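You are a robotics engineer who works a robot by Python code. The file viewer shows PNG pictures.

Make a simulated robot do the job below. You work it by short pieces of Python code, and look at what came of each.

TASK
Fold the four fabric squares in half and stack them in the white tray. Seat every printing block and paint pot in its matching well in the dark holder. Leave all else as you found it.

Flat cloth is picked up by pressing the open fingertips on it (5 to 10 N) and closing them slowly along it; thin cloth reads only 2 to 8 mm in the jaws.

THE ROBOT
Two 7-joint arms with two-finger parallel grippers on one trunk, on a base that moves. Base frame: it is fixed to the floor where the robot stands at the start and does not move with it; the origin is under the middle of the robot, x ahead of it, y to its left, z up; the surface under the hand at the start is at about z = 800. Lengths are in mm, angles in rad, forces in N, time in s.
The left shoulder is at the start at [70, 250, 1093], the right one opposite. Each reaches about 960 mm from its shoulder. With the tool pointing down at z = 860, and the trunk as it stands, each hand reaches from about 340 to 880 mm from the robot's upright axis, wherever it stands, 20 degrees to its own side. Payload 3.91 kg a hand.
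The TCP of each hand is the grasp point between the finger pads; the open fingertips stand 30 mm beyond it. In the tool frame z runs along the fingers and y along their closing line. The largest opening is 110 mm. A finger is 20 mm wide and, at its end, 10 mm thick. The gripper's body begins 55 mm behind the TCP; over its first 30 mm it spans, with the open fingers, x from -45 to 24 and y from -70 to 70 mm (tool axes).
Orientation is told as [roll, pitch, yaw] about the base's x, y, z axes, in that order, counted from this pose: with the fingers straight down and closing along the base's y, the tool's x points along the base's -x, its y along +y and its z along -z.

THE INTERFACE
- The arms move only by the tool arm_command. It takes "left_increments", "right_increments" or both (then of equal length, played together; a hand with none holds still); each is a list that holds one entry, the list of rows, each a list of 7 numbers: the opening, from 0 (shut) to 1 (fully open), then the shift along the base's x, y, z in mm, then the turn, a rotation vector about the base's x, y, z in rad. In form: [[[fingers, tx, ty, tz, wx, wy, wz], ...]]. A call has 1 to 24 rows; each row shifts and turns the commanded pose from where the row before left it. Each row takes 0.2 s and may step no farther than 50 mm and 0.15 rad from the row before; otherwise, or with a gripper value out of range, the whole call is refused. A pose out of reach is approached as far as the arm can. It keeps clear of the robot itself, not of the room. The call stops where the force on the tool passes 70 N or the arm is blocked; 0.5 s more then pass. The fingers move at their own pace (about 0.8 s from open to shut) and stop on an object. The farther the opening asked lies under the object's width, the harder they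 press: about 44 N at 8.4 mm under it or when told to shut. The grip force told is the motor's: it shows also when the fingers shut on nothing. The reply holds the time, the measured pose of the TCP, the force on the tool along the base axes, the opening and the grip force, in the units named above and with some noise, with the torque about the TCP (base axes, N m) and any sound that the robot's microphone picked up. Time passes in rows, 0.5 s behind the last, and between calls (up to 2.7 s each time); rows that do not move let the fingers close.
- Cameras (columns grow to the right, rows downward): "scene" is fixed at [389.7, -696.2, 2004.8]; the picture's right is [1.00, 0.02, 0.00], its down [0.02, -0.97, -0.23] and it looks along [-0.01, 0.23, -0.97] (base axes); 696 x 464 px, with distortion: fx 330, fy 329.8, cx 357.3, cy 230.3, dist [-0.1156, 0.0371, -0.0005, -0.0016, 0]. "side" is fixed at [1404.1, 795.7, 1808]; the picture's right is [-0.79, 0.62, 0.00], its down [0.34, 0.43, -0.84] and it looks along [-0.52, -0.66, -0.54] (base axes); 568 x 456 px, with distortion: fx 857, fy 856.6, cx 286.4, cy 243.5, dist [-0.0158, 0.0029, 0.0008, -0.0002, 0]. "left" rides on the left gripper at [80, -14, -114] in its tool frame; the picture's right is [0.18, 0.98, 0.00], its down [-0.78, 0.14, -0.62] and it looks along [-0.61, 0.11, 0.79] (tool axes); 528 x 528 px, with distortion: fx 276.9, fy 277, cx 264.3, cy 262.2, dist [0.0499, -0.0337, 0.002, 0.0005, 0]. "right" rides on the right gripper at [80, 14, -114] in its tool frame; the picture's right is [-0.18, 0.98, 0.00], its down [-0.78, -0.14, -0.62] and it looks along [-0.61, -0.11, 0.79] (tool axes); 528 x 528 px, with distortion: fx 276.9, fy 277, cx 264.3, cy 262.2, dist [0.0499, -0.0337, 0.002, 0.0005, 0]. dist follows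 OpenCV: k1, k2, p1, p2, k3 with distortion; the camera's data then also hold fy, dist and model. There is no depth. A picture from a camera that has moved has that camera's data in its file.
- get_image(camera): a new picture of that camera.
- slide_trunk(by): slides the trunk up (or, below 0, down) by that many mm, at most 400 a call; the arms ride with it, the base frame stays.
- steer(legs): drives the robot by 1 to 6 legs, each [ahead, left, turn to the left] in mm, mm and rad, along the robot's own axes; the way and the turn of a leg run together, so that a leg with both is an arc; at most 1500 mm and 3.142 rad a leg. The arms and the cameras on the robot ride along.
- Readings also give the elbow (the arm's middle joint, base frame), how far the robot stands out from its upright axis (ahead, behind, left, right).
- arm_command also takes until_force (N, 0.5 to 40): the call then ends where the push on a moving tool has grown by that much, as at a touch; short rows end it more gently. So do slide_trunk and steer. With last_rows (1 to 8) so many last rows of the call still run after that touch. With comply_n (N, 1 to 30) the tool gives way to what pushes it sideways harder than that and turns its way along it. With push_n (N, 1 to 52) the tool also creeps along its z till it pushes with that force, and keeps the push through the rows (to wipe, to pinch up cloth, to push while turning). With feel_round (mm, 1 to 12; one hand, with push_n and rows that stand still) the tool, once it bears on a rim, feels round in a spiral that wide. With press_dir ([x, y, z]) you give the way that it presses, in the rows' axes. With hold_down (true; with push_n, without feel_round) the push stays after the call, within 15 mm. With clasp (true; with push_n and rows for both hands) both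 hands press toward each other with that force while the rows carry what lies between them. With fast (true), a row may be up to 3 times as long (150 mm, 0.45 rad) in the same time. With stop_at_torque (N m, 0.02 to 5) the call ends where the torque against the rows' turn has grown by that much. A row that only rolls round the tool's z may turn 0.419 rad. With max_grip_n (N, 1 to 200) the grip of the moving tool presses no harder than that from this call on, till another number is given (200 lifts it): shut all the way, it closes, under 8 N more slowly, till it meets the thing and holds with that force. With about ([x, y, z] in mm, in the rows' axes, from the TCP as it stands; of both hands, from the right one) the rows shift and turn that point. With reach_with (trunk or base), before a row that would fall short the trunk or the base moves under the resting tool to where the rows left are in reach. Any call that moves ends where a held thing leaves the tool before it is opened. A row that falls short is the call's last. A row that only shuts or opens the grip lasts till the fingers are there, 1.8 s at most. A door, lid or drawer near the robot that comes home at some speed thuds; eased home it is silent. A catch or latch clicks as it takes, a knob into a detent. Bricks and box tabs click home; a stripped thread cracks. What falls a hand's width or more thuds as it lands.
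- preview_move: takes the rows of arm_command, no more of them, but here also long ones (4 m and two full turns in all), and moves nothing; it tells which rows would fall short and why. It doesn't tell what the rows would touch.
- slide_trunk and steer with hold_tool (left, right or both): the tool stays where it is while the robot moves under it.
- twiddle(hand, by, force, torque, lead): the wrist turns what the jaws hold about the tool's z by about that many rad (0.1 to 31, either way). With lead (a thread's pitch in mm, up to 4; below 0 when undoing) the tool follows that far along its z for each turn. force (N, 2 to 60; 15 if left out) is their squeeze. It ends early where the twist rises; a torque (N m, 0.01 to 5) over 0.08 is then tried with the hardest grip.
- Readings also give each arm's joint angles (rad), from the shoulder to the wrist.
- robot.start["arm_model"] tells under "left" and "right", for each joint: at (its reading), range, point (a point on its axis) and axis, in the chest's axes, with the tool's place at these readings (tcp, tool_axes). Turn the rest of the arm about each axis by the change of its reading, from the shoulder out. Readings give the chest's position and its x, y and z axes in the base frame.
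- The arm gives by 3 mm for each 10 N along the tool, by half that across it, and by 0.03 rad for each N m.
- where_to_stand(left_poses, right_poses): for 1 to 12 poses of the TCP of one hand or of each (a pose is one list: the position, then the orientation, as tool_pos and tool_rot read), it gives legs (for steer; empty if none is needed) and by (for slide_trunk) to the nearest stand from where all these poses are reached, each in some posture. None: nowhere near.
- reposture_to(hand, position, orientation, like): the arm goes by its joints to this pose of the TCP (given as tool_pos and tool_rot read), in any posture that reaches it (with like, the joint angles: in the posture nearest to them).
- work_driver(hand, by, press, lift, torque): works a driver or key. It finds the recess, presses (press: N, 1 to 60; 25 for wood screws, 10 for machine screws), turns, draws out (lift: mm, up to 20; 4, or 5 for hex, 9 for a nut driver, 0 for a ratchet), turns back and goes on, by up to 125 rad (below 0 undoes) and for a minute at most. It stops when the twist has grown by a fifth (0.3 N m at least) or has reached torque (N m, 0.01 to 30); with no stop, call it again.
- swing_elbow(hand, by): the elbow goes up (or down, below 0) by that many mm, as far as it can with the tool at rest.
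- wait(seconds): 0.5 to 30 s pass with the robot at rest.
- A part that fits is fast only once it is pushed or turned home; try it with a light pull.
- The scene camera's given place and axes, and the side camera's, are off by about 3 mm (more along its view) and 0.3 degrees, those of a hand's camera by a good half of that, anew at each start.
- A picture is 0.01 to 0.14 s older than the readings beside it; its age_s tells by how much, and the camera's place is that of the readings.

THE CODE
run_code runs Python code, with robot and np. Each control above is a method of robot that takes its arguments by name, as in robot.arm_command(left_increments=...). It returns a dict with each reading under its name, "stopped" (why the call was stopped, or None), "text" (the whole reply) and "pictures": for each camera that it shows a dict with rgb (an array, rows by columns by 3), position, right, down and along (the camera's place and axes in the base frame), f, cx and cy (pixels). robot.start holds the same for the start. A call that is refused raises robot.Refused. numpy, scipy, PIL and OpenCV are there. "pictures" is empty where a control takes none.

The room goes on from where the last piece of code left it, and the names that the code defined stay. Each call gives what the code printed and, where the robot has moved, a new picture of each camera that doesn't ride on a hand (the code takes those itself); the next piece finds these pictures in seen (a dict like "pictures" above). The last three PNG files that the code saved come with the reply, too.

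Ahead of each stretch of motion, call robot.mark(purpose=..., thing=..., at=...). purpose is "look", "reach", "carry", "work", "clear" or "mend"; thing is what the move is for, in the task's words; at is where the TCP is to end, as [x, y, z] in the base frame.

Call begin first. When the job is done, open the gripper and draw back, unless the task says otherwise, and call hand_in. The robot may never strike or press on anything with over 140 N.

Request:
begin()

```text
The code runs in /workdir/runs/start0.
time_s: 0.0
left_tool_pos: [566.7, -20.8, 1055.8]
left_tool_rot: [0.002, 0.007, 0.005]
left_wrist_force: [0.0, 0.0, 0.0]
left_wrist_torque: [0.0, 0.0, 0.0]
left_width: 110.0
left_finger_force: 0.1
left_joint angles: [1.84, 0.25, -1.52, 1.532, -1.311, 1.695, -1.833]
left_elbow: [448.2, 330.0, 1198.0]
right_tool_pos: [245.3, -780.1, 1001.2]
right_tool_rot: [0.0, 0.005, 0.0]
right_wrist_force: [0.0, 0.0, 0.0]
right_wrist_torque: [0.0, 0.0, 0.0]
right_width: 110.0
right_finger_force: 0.0
right_joint angles: [1.908, 0.456, 1.471, 1.604, 1.271, 1.508, 1.077]
right_elbow: [399.9, -443.9, 1211.0]
trunk travel left (down, up): [-528.0, 412.0]
robot x, y, heading: [2.6, 2.9, 0.0]
stands out: [620.0, 290.0, 390.0, 850.0]
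chest position: [4.1, -2.0, 1092.3]
chest axes: [[1.0, 0.0, -0.0038], [0.0, 1.0, 0.0018], [0.0038, -0.0018, 1.0]]
at 0 s; pictures: scene, side
```

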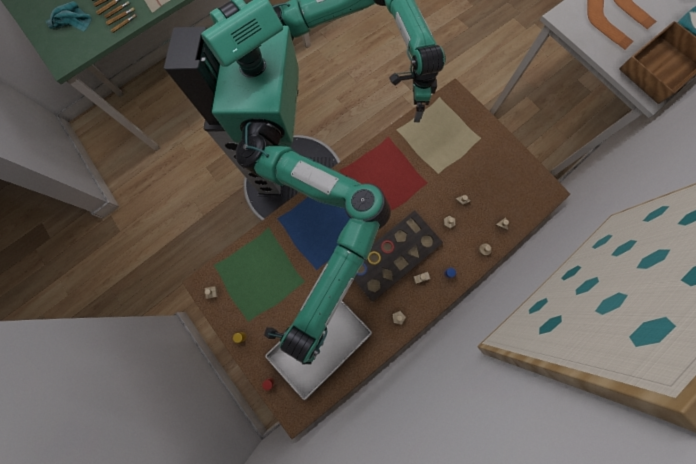

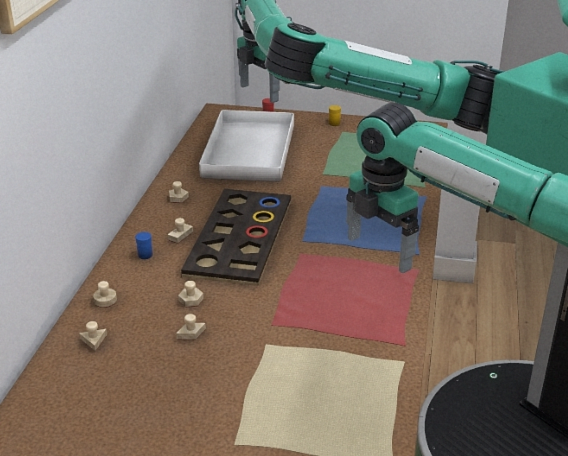

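```python
import cv2, json
from PIL import Image
print(robot.start.keys())
for k,v in robot.start.items():
    if k not in('pictures','text'): print(k, v)
for k,v in robot.start['pictures'].items():
    print(k, {a:b for a,b in v.items() if a!='rgb'})
P={}
for c in ['scene','side','left','right']:
    r=robot.get_image(camera=c)
    P[c]=r['pictures'][c]
    print(c,{a:b for a,b in P[c].items() if a!='rgb'})
def save(img,name,s=1,box=None):
    if box: img=img[box[1]:box[3],box[0]:box[2]]
    if s!=1: img=cv2.resize(img,None,fx=s,fy=s,interpolation=cv2.INTER_CUBIC)
    Image.fromarray(np.ascontiguousarray(img)).save(name)
save(P['scene']['rgb'],'a.png',3,(170,60,590,450))
save(P['left']['rgb'],'b.png',2)
save(P['right']['rgb'],'c.png',2)
```

```text
dict_keys(['stopped', 'text', 'time_s', 'left_tool_pos', 'left_tool_rot', 'left_wrist_force', 'left_wrist_torque', 'left_width', 'left_finger_force', 'left_joint angles', 'left_elbow', 'right_tool_pos', 'right_tool_rot', 'right_wrist_force', 'right_wrist_torque', 'right_width', 'right_finger_force', 'right_joint angles', 'right_elbow', 'trunk travel left (down, up)', 'robot x, y, heading', 'stands out', 'chest position', 'chest axes', 'pictures', 'arm_model'])
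stopped None
time_s 0.0
left_tool_pos [566.7, -20.8, 1055.8]
left_tool_rot [0.002, 0.007, 0.005]
left_wrist_force [0.0, 0.0, 0.0]
left_wrist_torque [0.0, 0.0, 0.0]
left_width 110.0
left_finger_force 0.1
left_joint angles [1.84, 0.25, -1.52, 1.532, -1.311, 1.695, -1.833]
left_elbow [448.2, 330.0, 1198.0]
right_tool_pos [245.3, -780.1, 1001.2]
right_tool_rot [0.0, 0.005, 0.0]
right_wrist_force [0.0, 0.0, 0.0]
right_wrist_torque [0.0, 0.0, 0.0]
right_width 110.0
right_finger_force 0.0
right_joint angles [1.908, 0.456, 1.471, 1.604, 1.271, 1.508, 1.077]
right_elbow [399.9, -443.9, 1211.0]
trunk travel left (down, up) [-528.0, 412.0]
robot x, y, heading [2.6, 2.9, 0.0]
stands out [620.0, 290.0, 390.0, 850.0]
chest position [4.1, -2.0, 1092.3]
chest axes [[1.0, 0.0, -0.0038], [0.0, 1.0, 0.0018], [0.0038, -0.0018, 1.0]]
arm_model {'left': {'at': [1.83888, 0.24993, -1.52105, 1.53205, -1.31127, 1.69559, -1.83207], 'range': [[-1.15192, 2.96706], [-0.40143, 2.56563], [-2.56563, 2.56563], [0.03491, 2.51327], [-2.86234, 2.86234], [-2.00713, 2.00713], [-3.00197, 3.00197]], 'point': [[65.8, 176.3, 0.3], [65.8, 251.9, 0.1], [177.8, 281.7, 31.3], [443.7, 331.7, 106.4], [493.0, 224.1, 126.4], [558.6, -16.7, 158.1], [558.6, -16.8, 103.1]], 'axis': [[0.0, -1.0, 0.0018], [-0.2685, 0.0017, 0.9633], [-0.9333, -0.2478, -0.2597], [0.28, -0.0499, -0.9587], [-0.2606, 0.9572, -0.126], [0.9649, 0.2627, 0.0005], [-0.0009, 0.0014, 1.0]], 'slides': [False, False, False, False, False, False, False], 'tcp': [558.7, -17.0, -31.9], 'tool_axes': [[-1.0, -0.0045, -0.0009], [-0.0045, 1.0, -0.0014], [0.0009, -0.0014, -1.0]]}, 'right': {'at': [1.90799, 0.45483, 1.47114, 1.60378, 1.2699, 1.50814, 1.07757], 'range': [[-1.15192, 2.96706], [-0.40143, 2.56563], [-2.56563, 2.56563], [0.03491, 2.51327], [-2.86234, 2.86234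], [-2.00713, 2.00713], [-3.00197, 3.00197]], 'point': [[65.8, -172.5, 0.9], [65.8, -248.1, 1.0], [167.4, -300.7, 37.2], [395.6, -441.5, 120.5], [356.2, -554.9, 119.3], [237.2, -776.0, 104.0], [237.3, -776.2, 49.0]], 'axis': [[0.0, -1.0, 0.0018], [0.3345, -0.0017, -0.9424], [0.8466, -0.4388, 0.3012], [0.2916, -0.0911, -0.9522], [-0.473, -0.879, -0.0608], [0.8805, -0.4741, 0.0037], [0.0024, -0.0034, -1.0]], 'slides': [False, False, False, False, False, False, False], 'tcp': [237.6, -776.7, -86.0], 'tool_axes': [[-1.0, 0.0008, -0.0024], [0.0008, 1.0, -0.0034], [0.0024, -0.0034, -1.0]]}}
scene {'position': array([ 389.7, -696.2, 2004.8]), 'right': array([0.9997, 0.023 , 0.    ]), 'down': array([ 0.0224, -0.9718, -0.2346]), 'along': array([-0.0054,  0.2345, -0.9721]), 'f': 330.0, 'cx': 357.3, 'cy': 230.3, 'fy': 329.8, 'dist': array([-0.1156,  0.0371, -0.0005, -0.0016,  0.    ]), 'model': 'radial', 'age_s': 0.048}
right {'position': array([ 166.6, -766.7, 1114.8]), 'right': array([ 0.1786,  0.984 , -0.0015]), 'down': array([ 0.7782, -0.1403,  0.6122]), 'along': array([ 0.6021, -0.1105, -0.7907]), 'f': 276.9, 'cx': 264.3, 'cy': 262.2, 'fy': 277.0, 'dist': array([ 0.0499, -0.0337,  0.002 ,  0.0005,  0.    ]), 'model': 'radial', 'age_s': 0.042}
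left {'position': array([ 489.5,  -34.9, 1171.1]), 'right': array([-0.183 ,  0.9831,  0.0026]), 'down': array([0.7786, 0.1433, 0.611 ]), 'along': array([ 0.6003,  0.1139, -0.7916]), 'f': 276.9, 'cx': 264.3, 'cy': 262.2, 'fy': 277.0, 'dist': array([ 0.0499, -0.0337,  0.002 ,  0.0005,  0.    ]), 'model': 'radial', 'age_s': 0.04}
side {'position': array([1404.1,  795.7, 1808. ]), 'right': array([-0.7865,  0.6176,  0.    ]), 'down': array([ 0.3363,  0.4283, -0.8387]), 'along': array([-0.518 , -0.6597, -0.5446]), 'f': 857.0, 'cx': 286.4, 'cy': 243.5, 'fy': 856.6, 'dist': array([-0.0158,  0.0029,  0.0008, -0.0002,  0.    ]), 'model': 'radial', 'age_s': 0.031}
scene {'position': array([ 389.7, -696.2, 2004.8]), 'right': array([0.9997, 0.023 , 0.    ]), 'down': array([ 0.0224, -0.9718, -0.2346]), 'along': array([-0.0054,  0.2345, -0.9721]), 'f': 330.0, 'cx': 357.3, 'cy': 230.3, 'fy': 329.8, 'dist': array([-0.1156,  0.0371, -0.0005, -0.0016,  0.    ]), 'model': 'radial', 'age_s': 0.048}
side {'position': array([1404.1,  795.7, 1808. ]), 'right': array([-0.7865,  0.6176,  0.    ]), 'down': array([ 0.3363,  0.4283, -0.8387]), 'along': array([-0.518 , -0.6597, -0.5446]), 'f': 857.0, 'cx': 286.4, 'cy': 243.5, 'fy': 856.6, 'dist': array([-0.0158,  0.0029,  0.0008, -0.0002,  0.    ]), 'model': 'radial', 'age_s': 0.031}
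left {'position': array([ 489.5,  -34.9, 1171.1]), 'right': array([-0.183 ,  0.9831,  0.0026]), 'down': array([0.7786, 0.1433, 0.611 ]), 'along': array([ 0.6003,  0.1139, -0.7916]), 'f': 276.9, 'cx': 264.3, 'cy': 262.2, 'fy': 277.0, 'dist': array([ 0.0499, -0.0337,  0.002 ,  0.0005,  0.    ]), 'model': 'radial', 'age_s': 0.04}
right {'position': array([ 166.6, -766.7, 1114.8]), 'right': array([ 0.1786,  0.984 , -0.0015]), 'down': array([ 0.7782, -0.1403,  0.6122]), 'along': array([ 0.6021, -0.1105, -0.7907]), 'f': 276.9, 'cx': 264.3, 'cy': 262.2, 'fy': 277.0, 'dist': array([ 0.0499, -0.0337,  0.002 ,  0.0005,  0.    ]), 'model': 'radial', 'age_s': 0.042}
at 0 s; pictures: a.png, b.png, c.png
```

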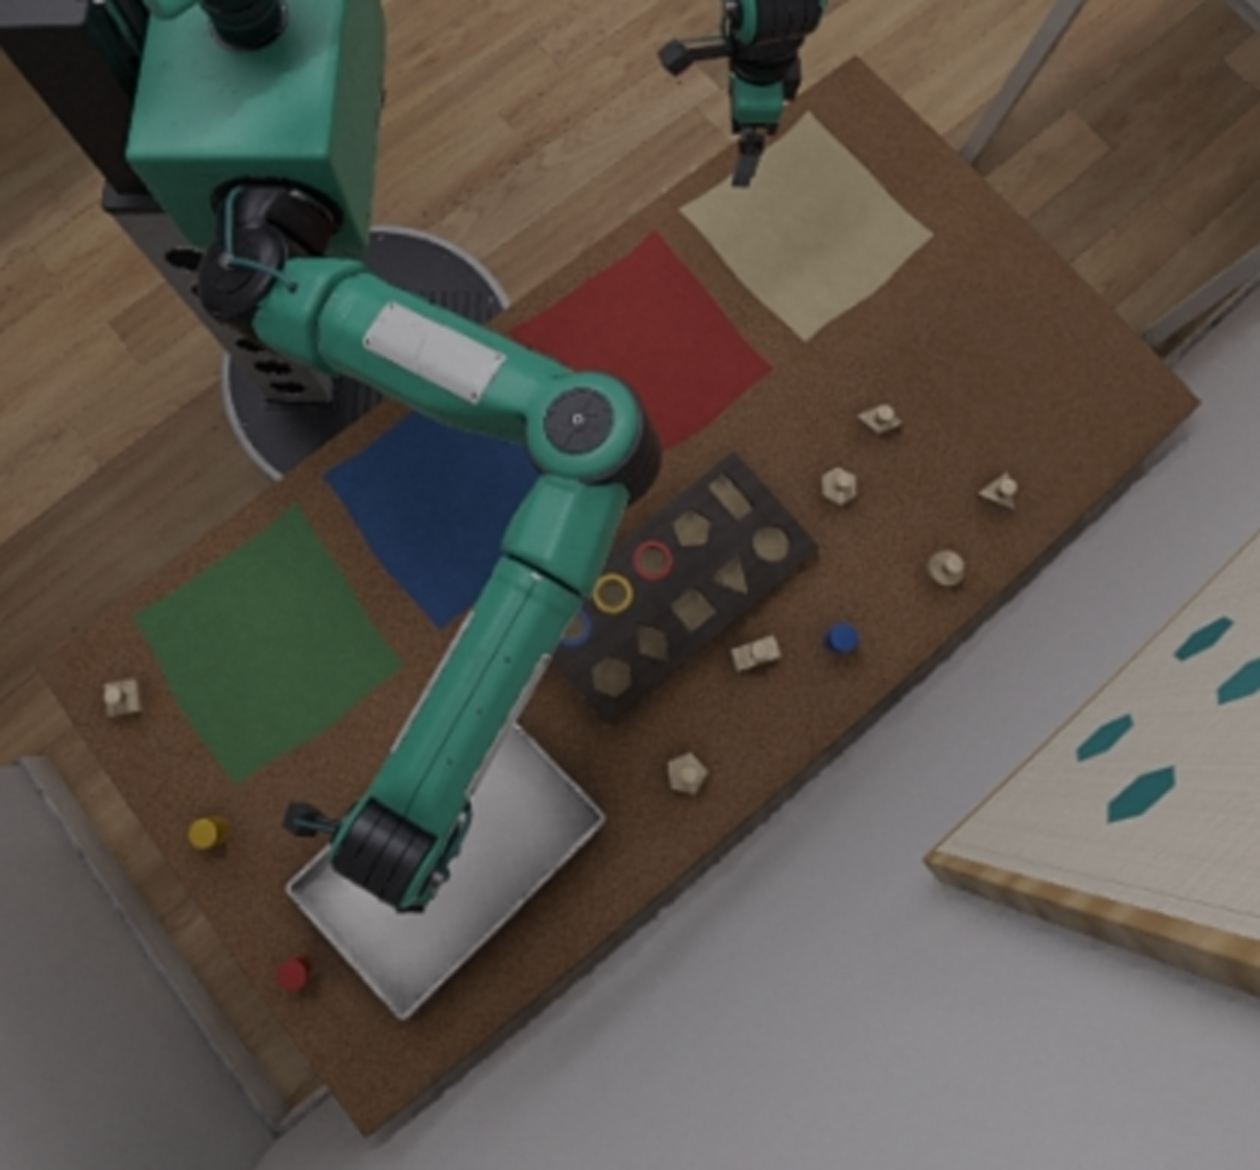

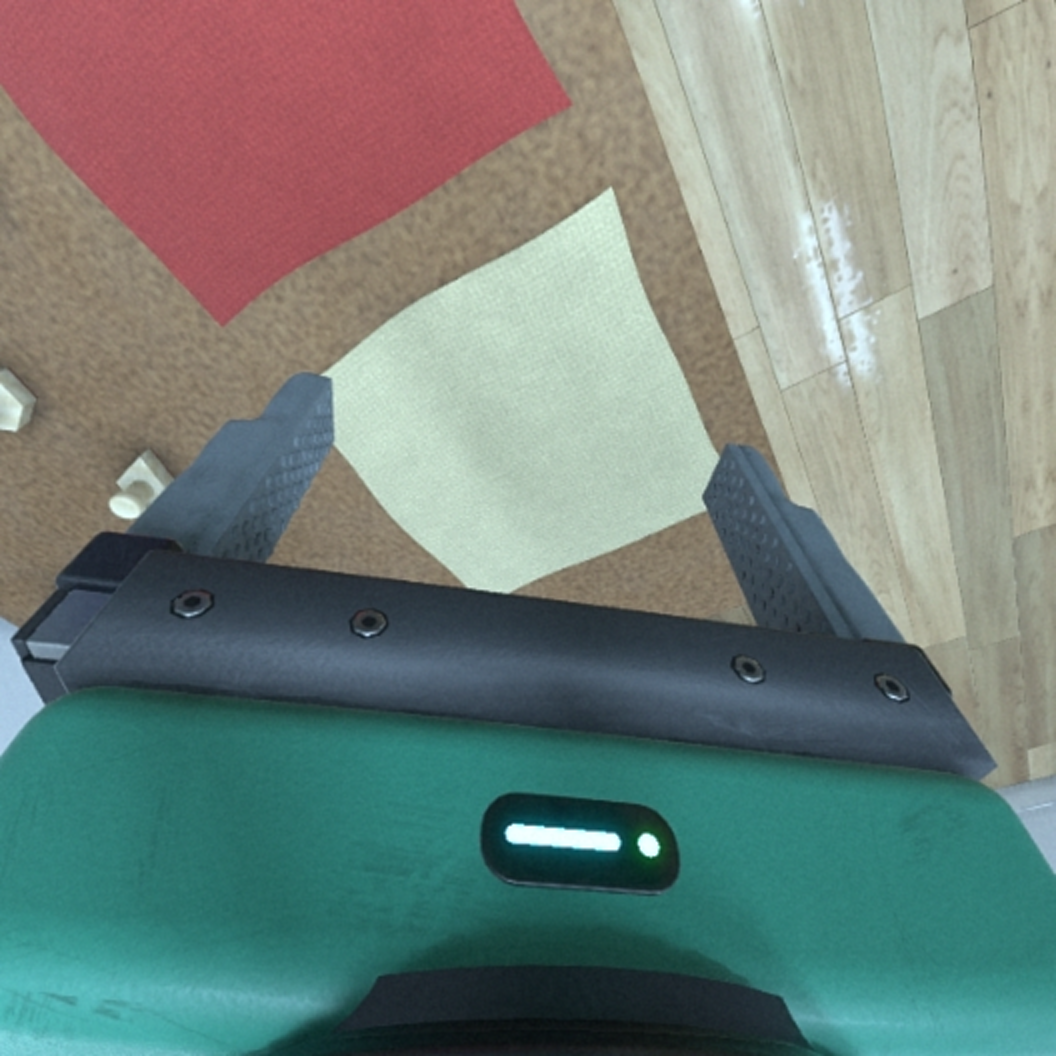

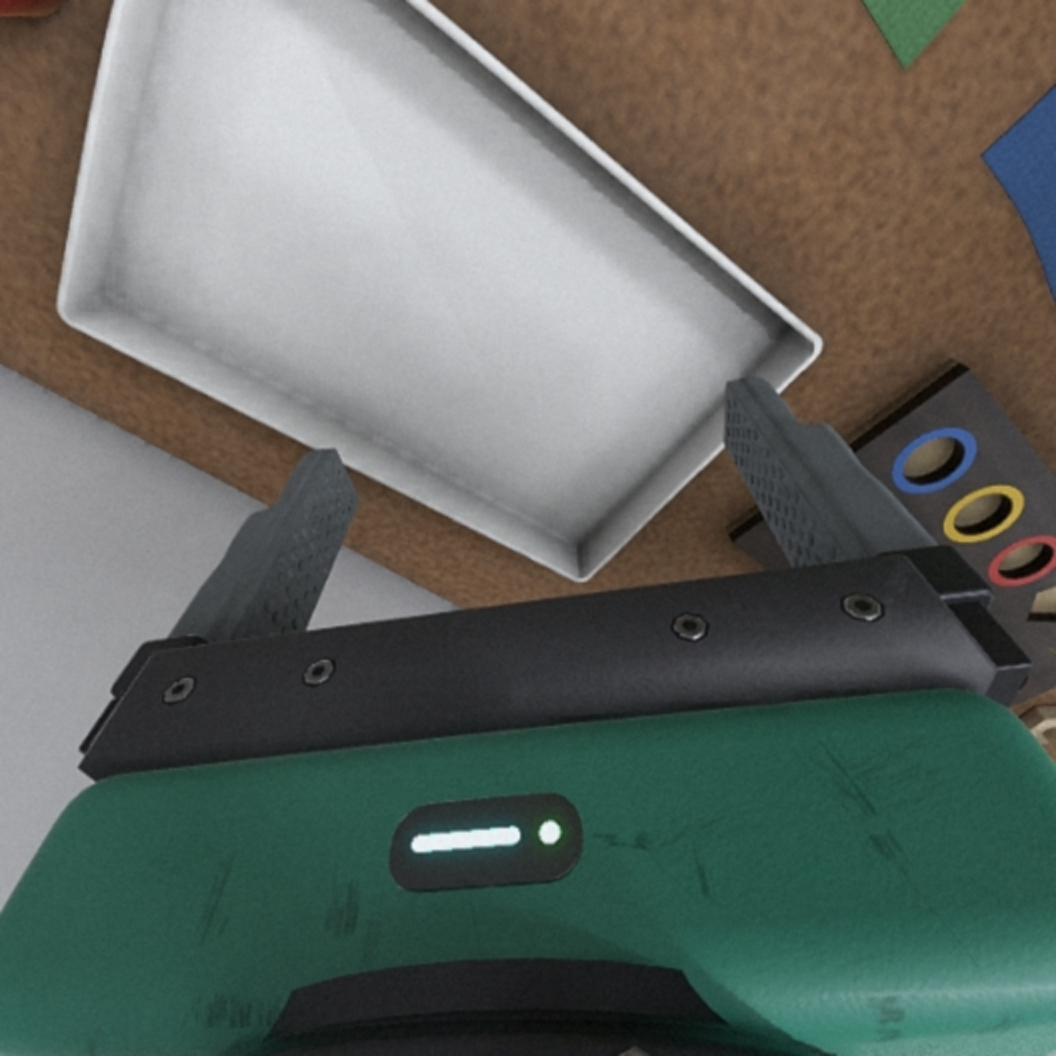

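```python
from scipy.spatial.transform import Rotation as Rot
def KD(c): return np.array([[c['f'],0,c['cx']],[0,c['fy'],c['cy']],[0,0,1.]]), np.array(c['dist'],float)
def RC(c):
    M=np.array([c['right'],c['down'],c['along']],float)
    u,s,vt=np.linalg.svd(M); return u@vt
def proj(c,X):
    X=np.asarray(X,float); sh=X.shape[:-1]
    Y=(X.reshape(-1,3)-c['position'])@RC(c).T
    z=np.maximum(Y[:,2],1e-3); x=Y[:,0]/z; y=Y[:,1]/z
    k1,k2,p1,p2,k3=c['dist']; r2=np.minimum(x*x+y*y,2.5)
    d=1+k1*r2+k2*r2**2+k3*r2**3
    xd=x*d+2*p1*x*y+p2*(r2+2*x*x); yd=y*d+p1*(r2+2*y*y)+2*p2*x*y
    return np.stack([xd*c['f']+c['cx'],yd*c['fy']+c['cy']],-1).reshape(*sh,2)
def ray(c,uv):
    K,D=KD(c); uv=np.asarray(uv,float).reshape(-1,1,2)
    n=cv2.undistortPointsIter(uv,K,D,None,None,(3,50,1e-9)).reshape(-1,2)
    d=np.c_[n,np.ones(len(n))]@RC(c); return d/np.linalg.norm(d,axis=1,keepdims=True)
def onz(c,uv,z):
    d=ray(c,uv); t=(z-c['position'][2])/d[:,2]; return c['position']+d*t[:,None]
def tri(obs):
    A=np.zeros((3,3));b=np.zeros(3)
    for c,uv in obs:
        d=ray(c,uv)[0]; M=np.eye(3)-np.outer(d,d); A+=M; b+=M@c['position']
    X=np.linalg.solve(A,b)
    return X,[np.round(proj(c,X)-uv,1) for c,uv in obs]
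def avg(cam,n=8):
    ims=[robot.get_image(camera=cam)['pictures'][cam] for _ in range(n)]
    c=dict(ims[-1]); c['rgb']=np.mean([i['rgb'].astype(float) for i in ims],0).round().astype(np.uint8); return c
P={c:avg(c) for c in ['scene','side','left','right']}
P0=dict(P)
s=P['scene']
sc=lambda x,y:(170+(x+.5)/3-.5,60+(y+.5)/3-.5)
print('table corners',onz(s,[sc(857,57),sc(1198,402),sc(368,1135),sc(35,672)],800).round())
for n,a,b in [('cream',sc(808,112),(405,362)),('cream2',sc(680,209),(404,362)),('cream3',sc(806,340),(266,345)),('red',sc(771,368),(273,324)),('red2',sc(657,231),(405,344)),('cream4',sc(933,233),(235,444))]:
    print(n,tri([(s,a),(P['side'],b)]))
save(P['side']['rgb'],'a.png',3,(40,80,450,456))
```

```text
table corners [[  798.   289.   800.]
 [ 1240.  -233.   800.]
 [  180. -1137.   800.]
 [ -268.  -626.   800.]]
cream (array([664.1532465 , 107.22859558, 938.06412089]), [array([-4.9, -4.4]), array([-16.2,   2.9])])
cream2 (array([531.69485959,  18.32281443, 812.38917126]), [array([-0.2, -0.1]), array([-0.5,  0.1])])
cream3 (array([ 694.873626  , -169.11425679,  812.40954796]), [array([-0.3, -0.2]), array([-0.7,  0. ])])
red (array([ 647.48641538, -209.88040665,  812.00362411]), [array([-0.2, -0.1]), array([-0.5,  0. ])])
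red2 (array([498.56707744, -15.54404543, 813.62058987]), [array([-0.5, -0.5]), array([-1.6,  0.3])])
cream4 (array([878.92310642,  -5.02728729, 813.94409992]), [array([-0.2, -0.1]), array([-0.6,  0. ])])
at 0 s; pictures: a.png
```

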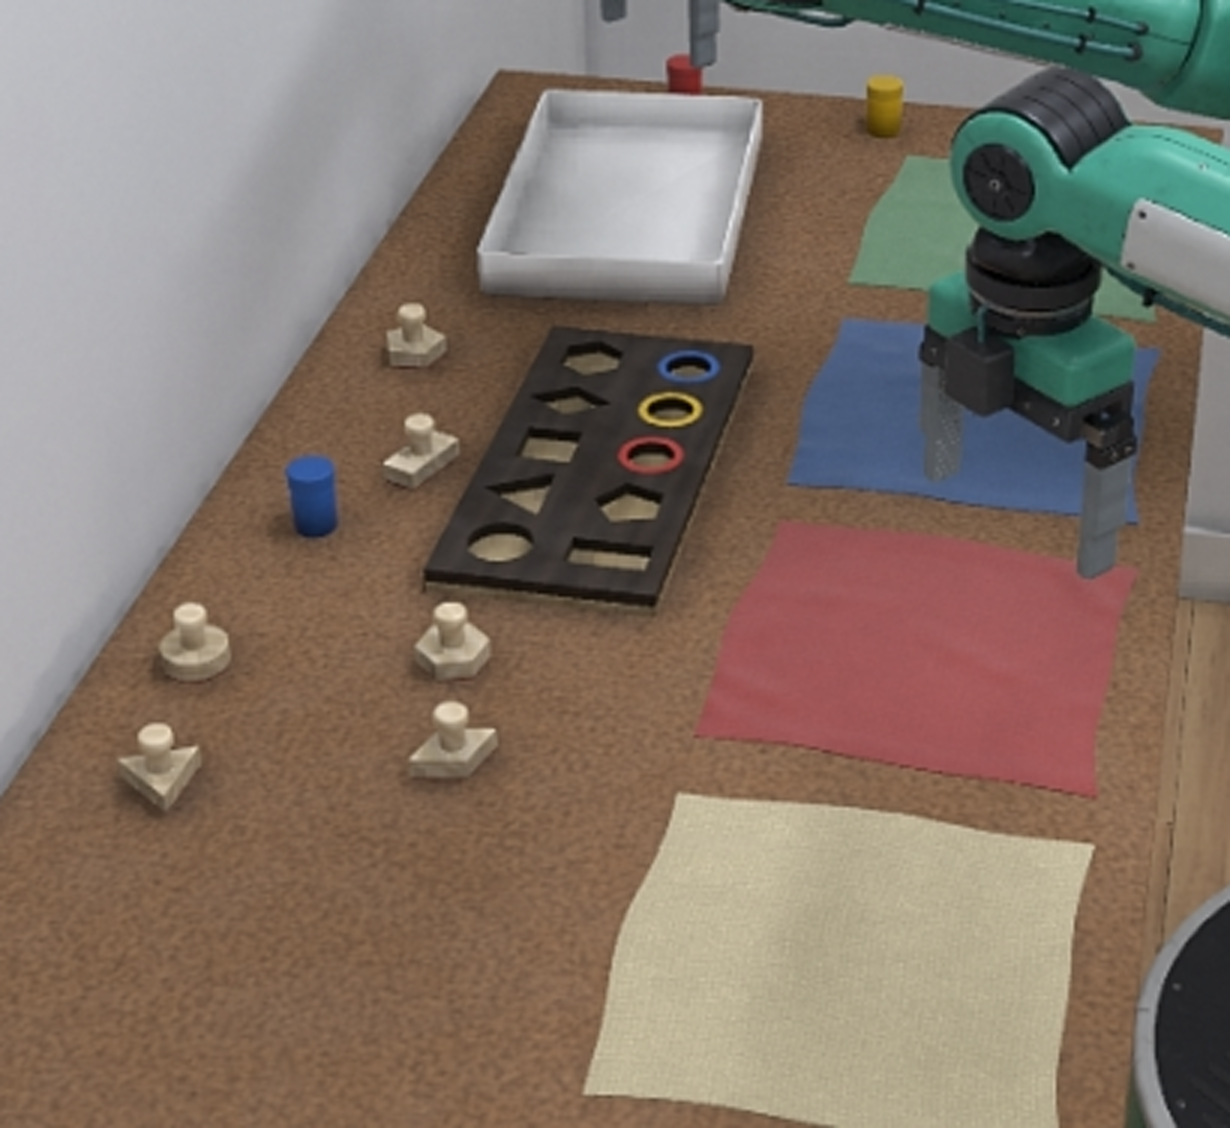

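```python
TH=np.radians(-49.4)
U=np.array([np.cos(TH),np.sin(TH),0]); V=np.array([-np.sin(TH),np.cos(TH),0]); Z=np.array([0,0,1.])
def B(u,v,z): return U*u+V*v+Z*z      # table frame -> base
def T(p): p=np.asarray(p,float); return np.stack([p@U,p@V,p[...,2]],-1)
def ortho(c,z,u0,u1,v0,v1,s=1.0,grid=50,gain=1.0):
    # picture: up = +u, left = +v
    us=u1-np.arange(int((u1-u0)*s))/s; vs=v1-np.arange(int((v1-v0)*s))/s
    uu,vv=np.meshgrid(us,vs,indexing='ij')
    X=uu[...,None]*U+vv[...,None]*V+z*Z
    m=proj(c,X).astype(np.float32)
    im=cv2.remap(c['rgb'],m[...,0],m[...,1],cv2.INTER_CUBIC)
    im=np.clip(im*float(gain),0,255).astype(np.uint8)
    if grid:
        ov=im.copy()
        for u in range(int(np.ceil(u0/grid))*grid,int(u1)+1,grid):
            y=int(round((u1-u)*s)); cv2.line(ov,(0,y),(im.shape[1],y),(255,255,255),1); cv2.putText(im,str(u),(2,y-2),0,0.4,(255,255,0),1);cv2.putText(ov,str(u),(2,y-2),0,0.4,(255,255,0),1)
        for v in range(int(np.ceil(v0/grid))*grid,int(v1)+1,grid):
            x=int(round((v1-v)*s)); cv2.line(ov,(x,0),(x,im.shape[0]),(255,255,255),1); cv2.putText(im,str(v),(x+2,12),0,0.4,(255,255,0),1);cv2.putText(ov,str(v),(x+2,12),0,0.4,(255,255,0),1)
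        im=cv2.addWeighted(im,0.78,ov,0.22,0)
    return im
save(ortho(P['scene'],810,200,1100,-800,800,1,gain=1.6),'a.png')
save(ortho(P['side'],810,200,1100,-800,800,1),'b.png')
l=ortho(P['left'],810,200,1100,0,800,1); r=ortho(P['right'],810,200,1100,-800,0,1)
save(np.hstack([l,r]),'c.png')
print(T(robot.start['left_tool_pos']),T(robot.start['right_tool_pos']))
```

```text
[ 384.58659212  416.74294615 1055.8       ] [ 751.94246235 -321.4197152  1001.2       ]
at 0 s; pictures: a.png, b.png, c.png
```

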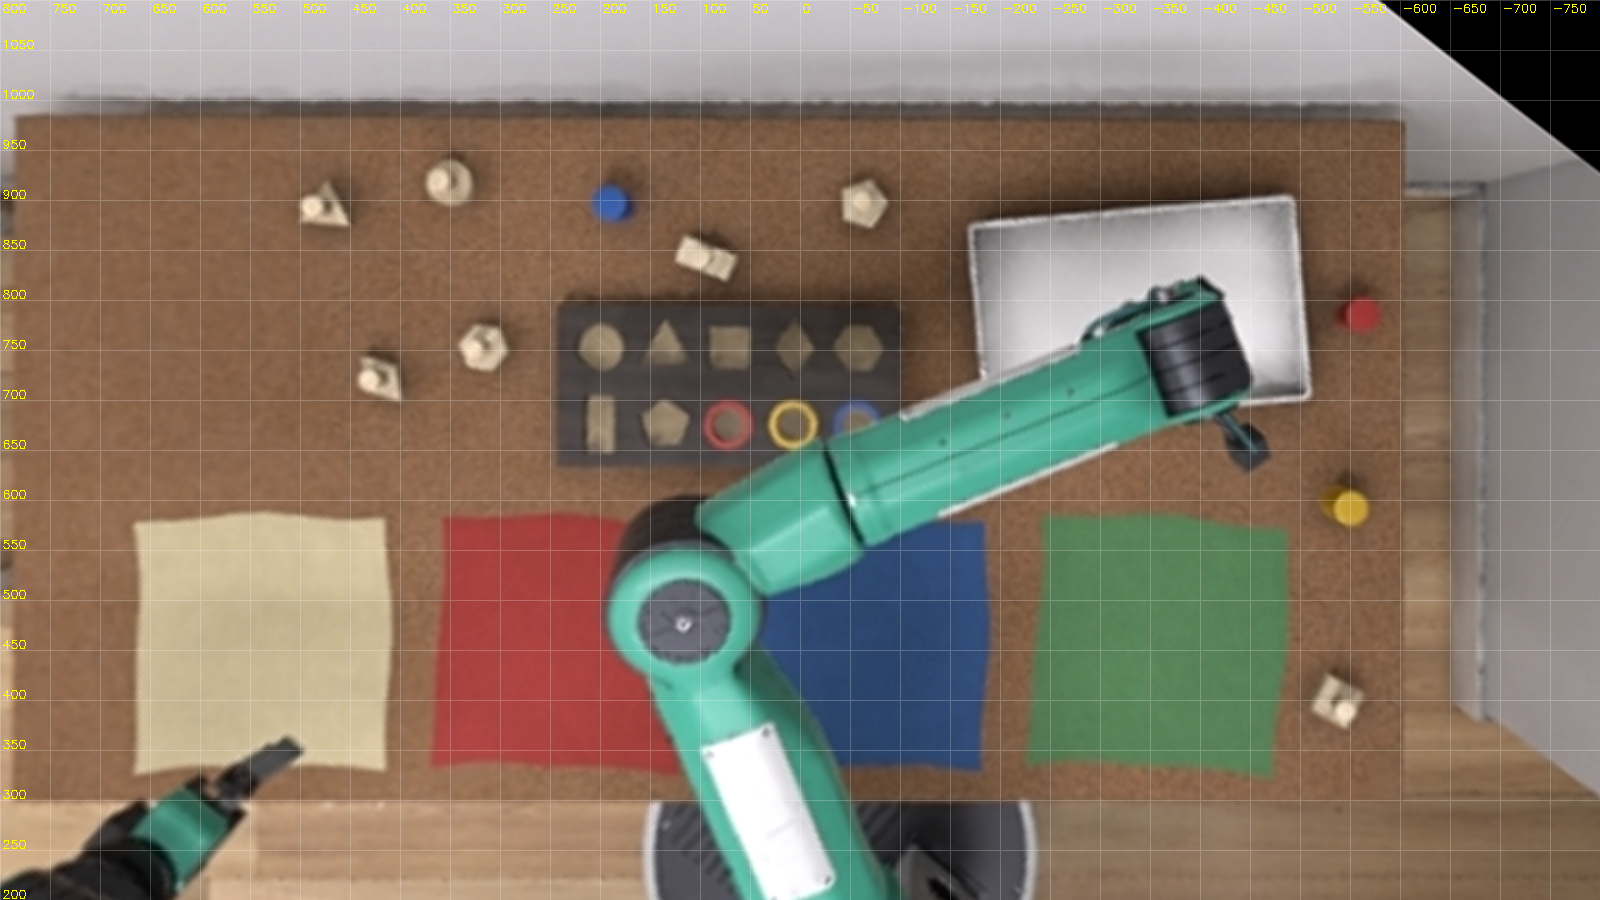

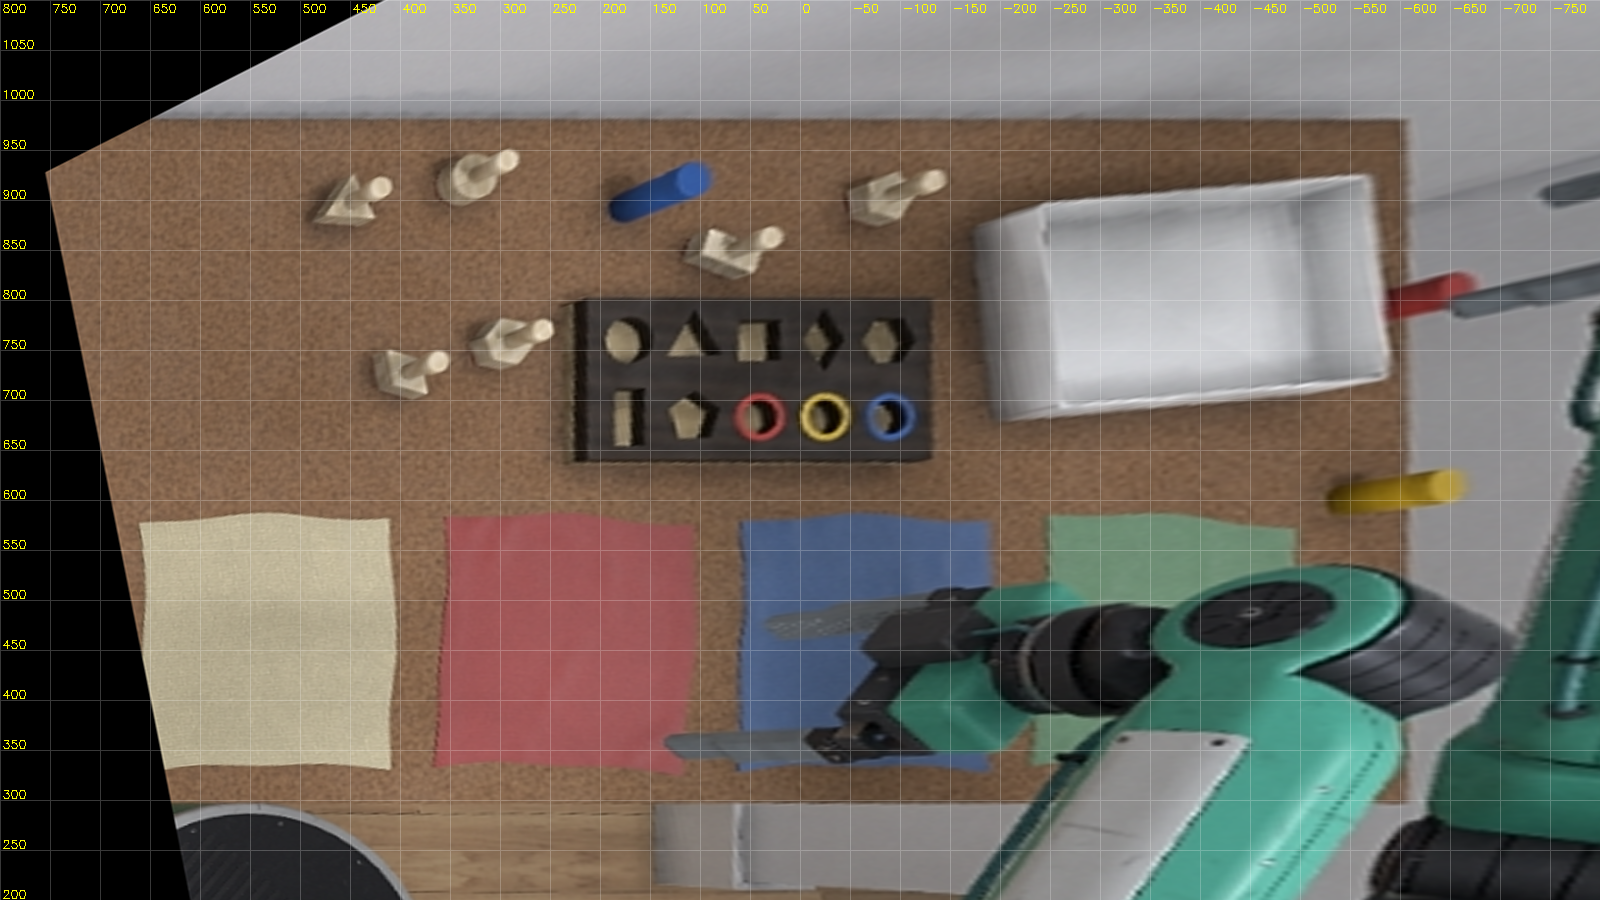

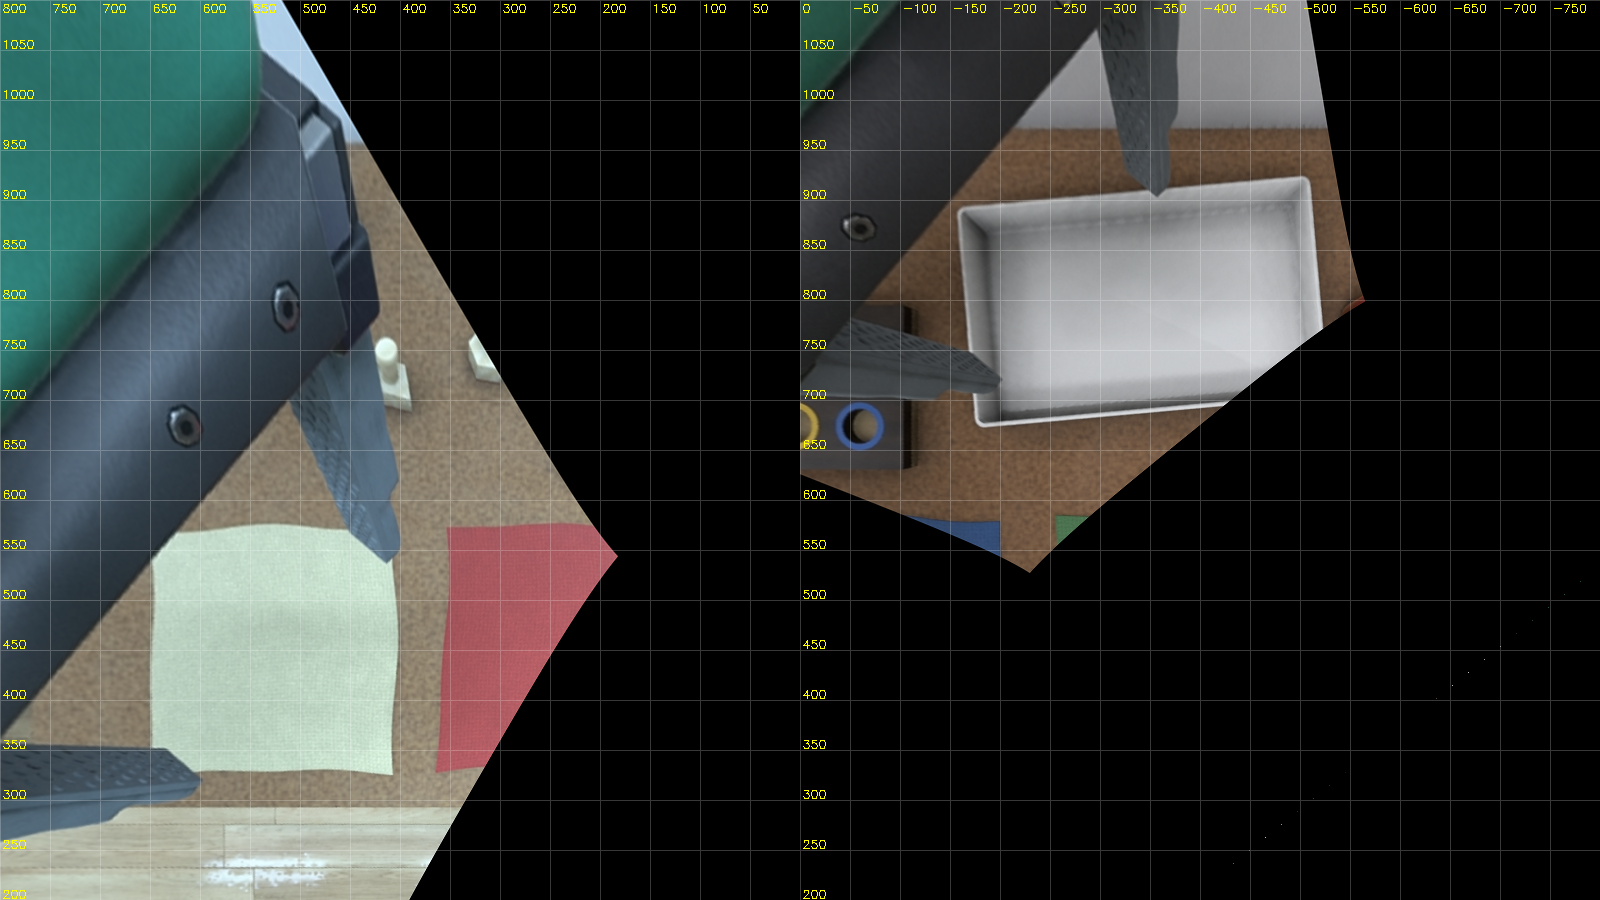

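```python
save(np.clip(P['scene']['rgb']*1.7,0,255).astype(np.uint8),'a.png',2)
save(P['side']['rgb'],'b.png',2)
save(ortho(P['scene'],0,-600,1200,-1200,1200,0.6,grid=100,gain=1.8),'c.png')
def pose(u,v,z,yaw_t): 
    return list(B(u,v,z))+[0,0,float(TH+yaw_t)]
h=np.pi/2
for name,L,R_ in [('green+tray',[pose(457,-260,835,h),pose(730,-235,850,h),pose(850,-235,980,h)],[pose(457,-460,835,h),pose(730,-435,850,h),pose(850,-435,980,h)]),
                  ('blue+tray',[pose(457,40,835,h),pose(730,-235,850,h),pose(850,-235,980,h)],[pose(457,-160,835,h),pose(730,-435,850,h),pose(850,-435,980,h)]),
                  ('circle',[pose(917,343,860,0)],None)]:
    kw=dict(left_poses=L); 
    if R_: kw['right_poses']=R_
    r=robot.where_to_stand(**kw); print(name,r['text'])
```

```text
green+tray legs: [[75.0, -225.0, 0.0], [0.0, 0.0, -1.047]]
by: 100.0
blue+tray legs: [[0.0, -375.0, 0.0], [0.0, 0.0, -0.524]]
by: 200.0
circle legs: [[150.0, -150.0, 0.0], [0.0, 0.0, -1.047]]
by: 0.0
at 0 s; pictures: scene, side, a.png, b.png, c.png
```

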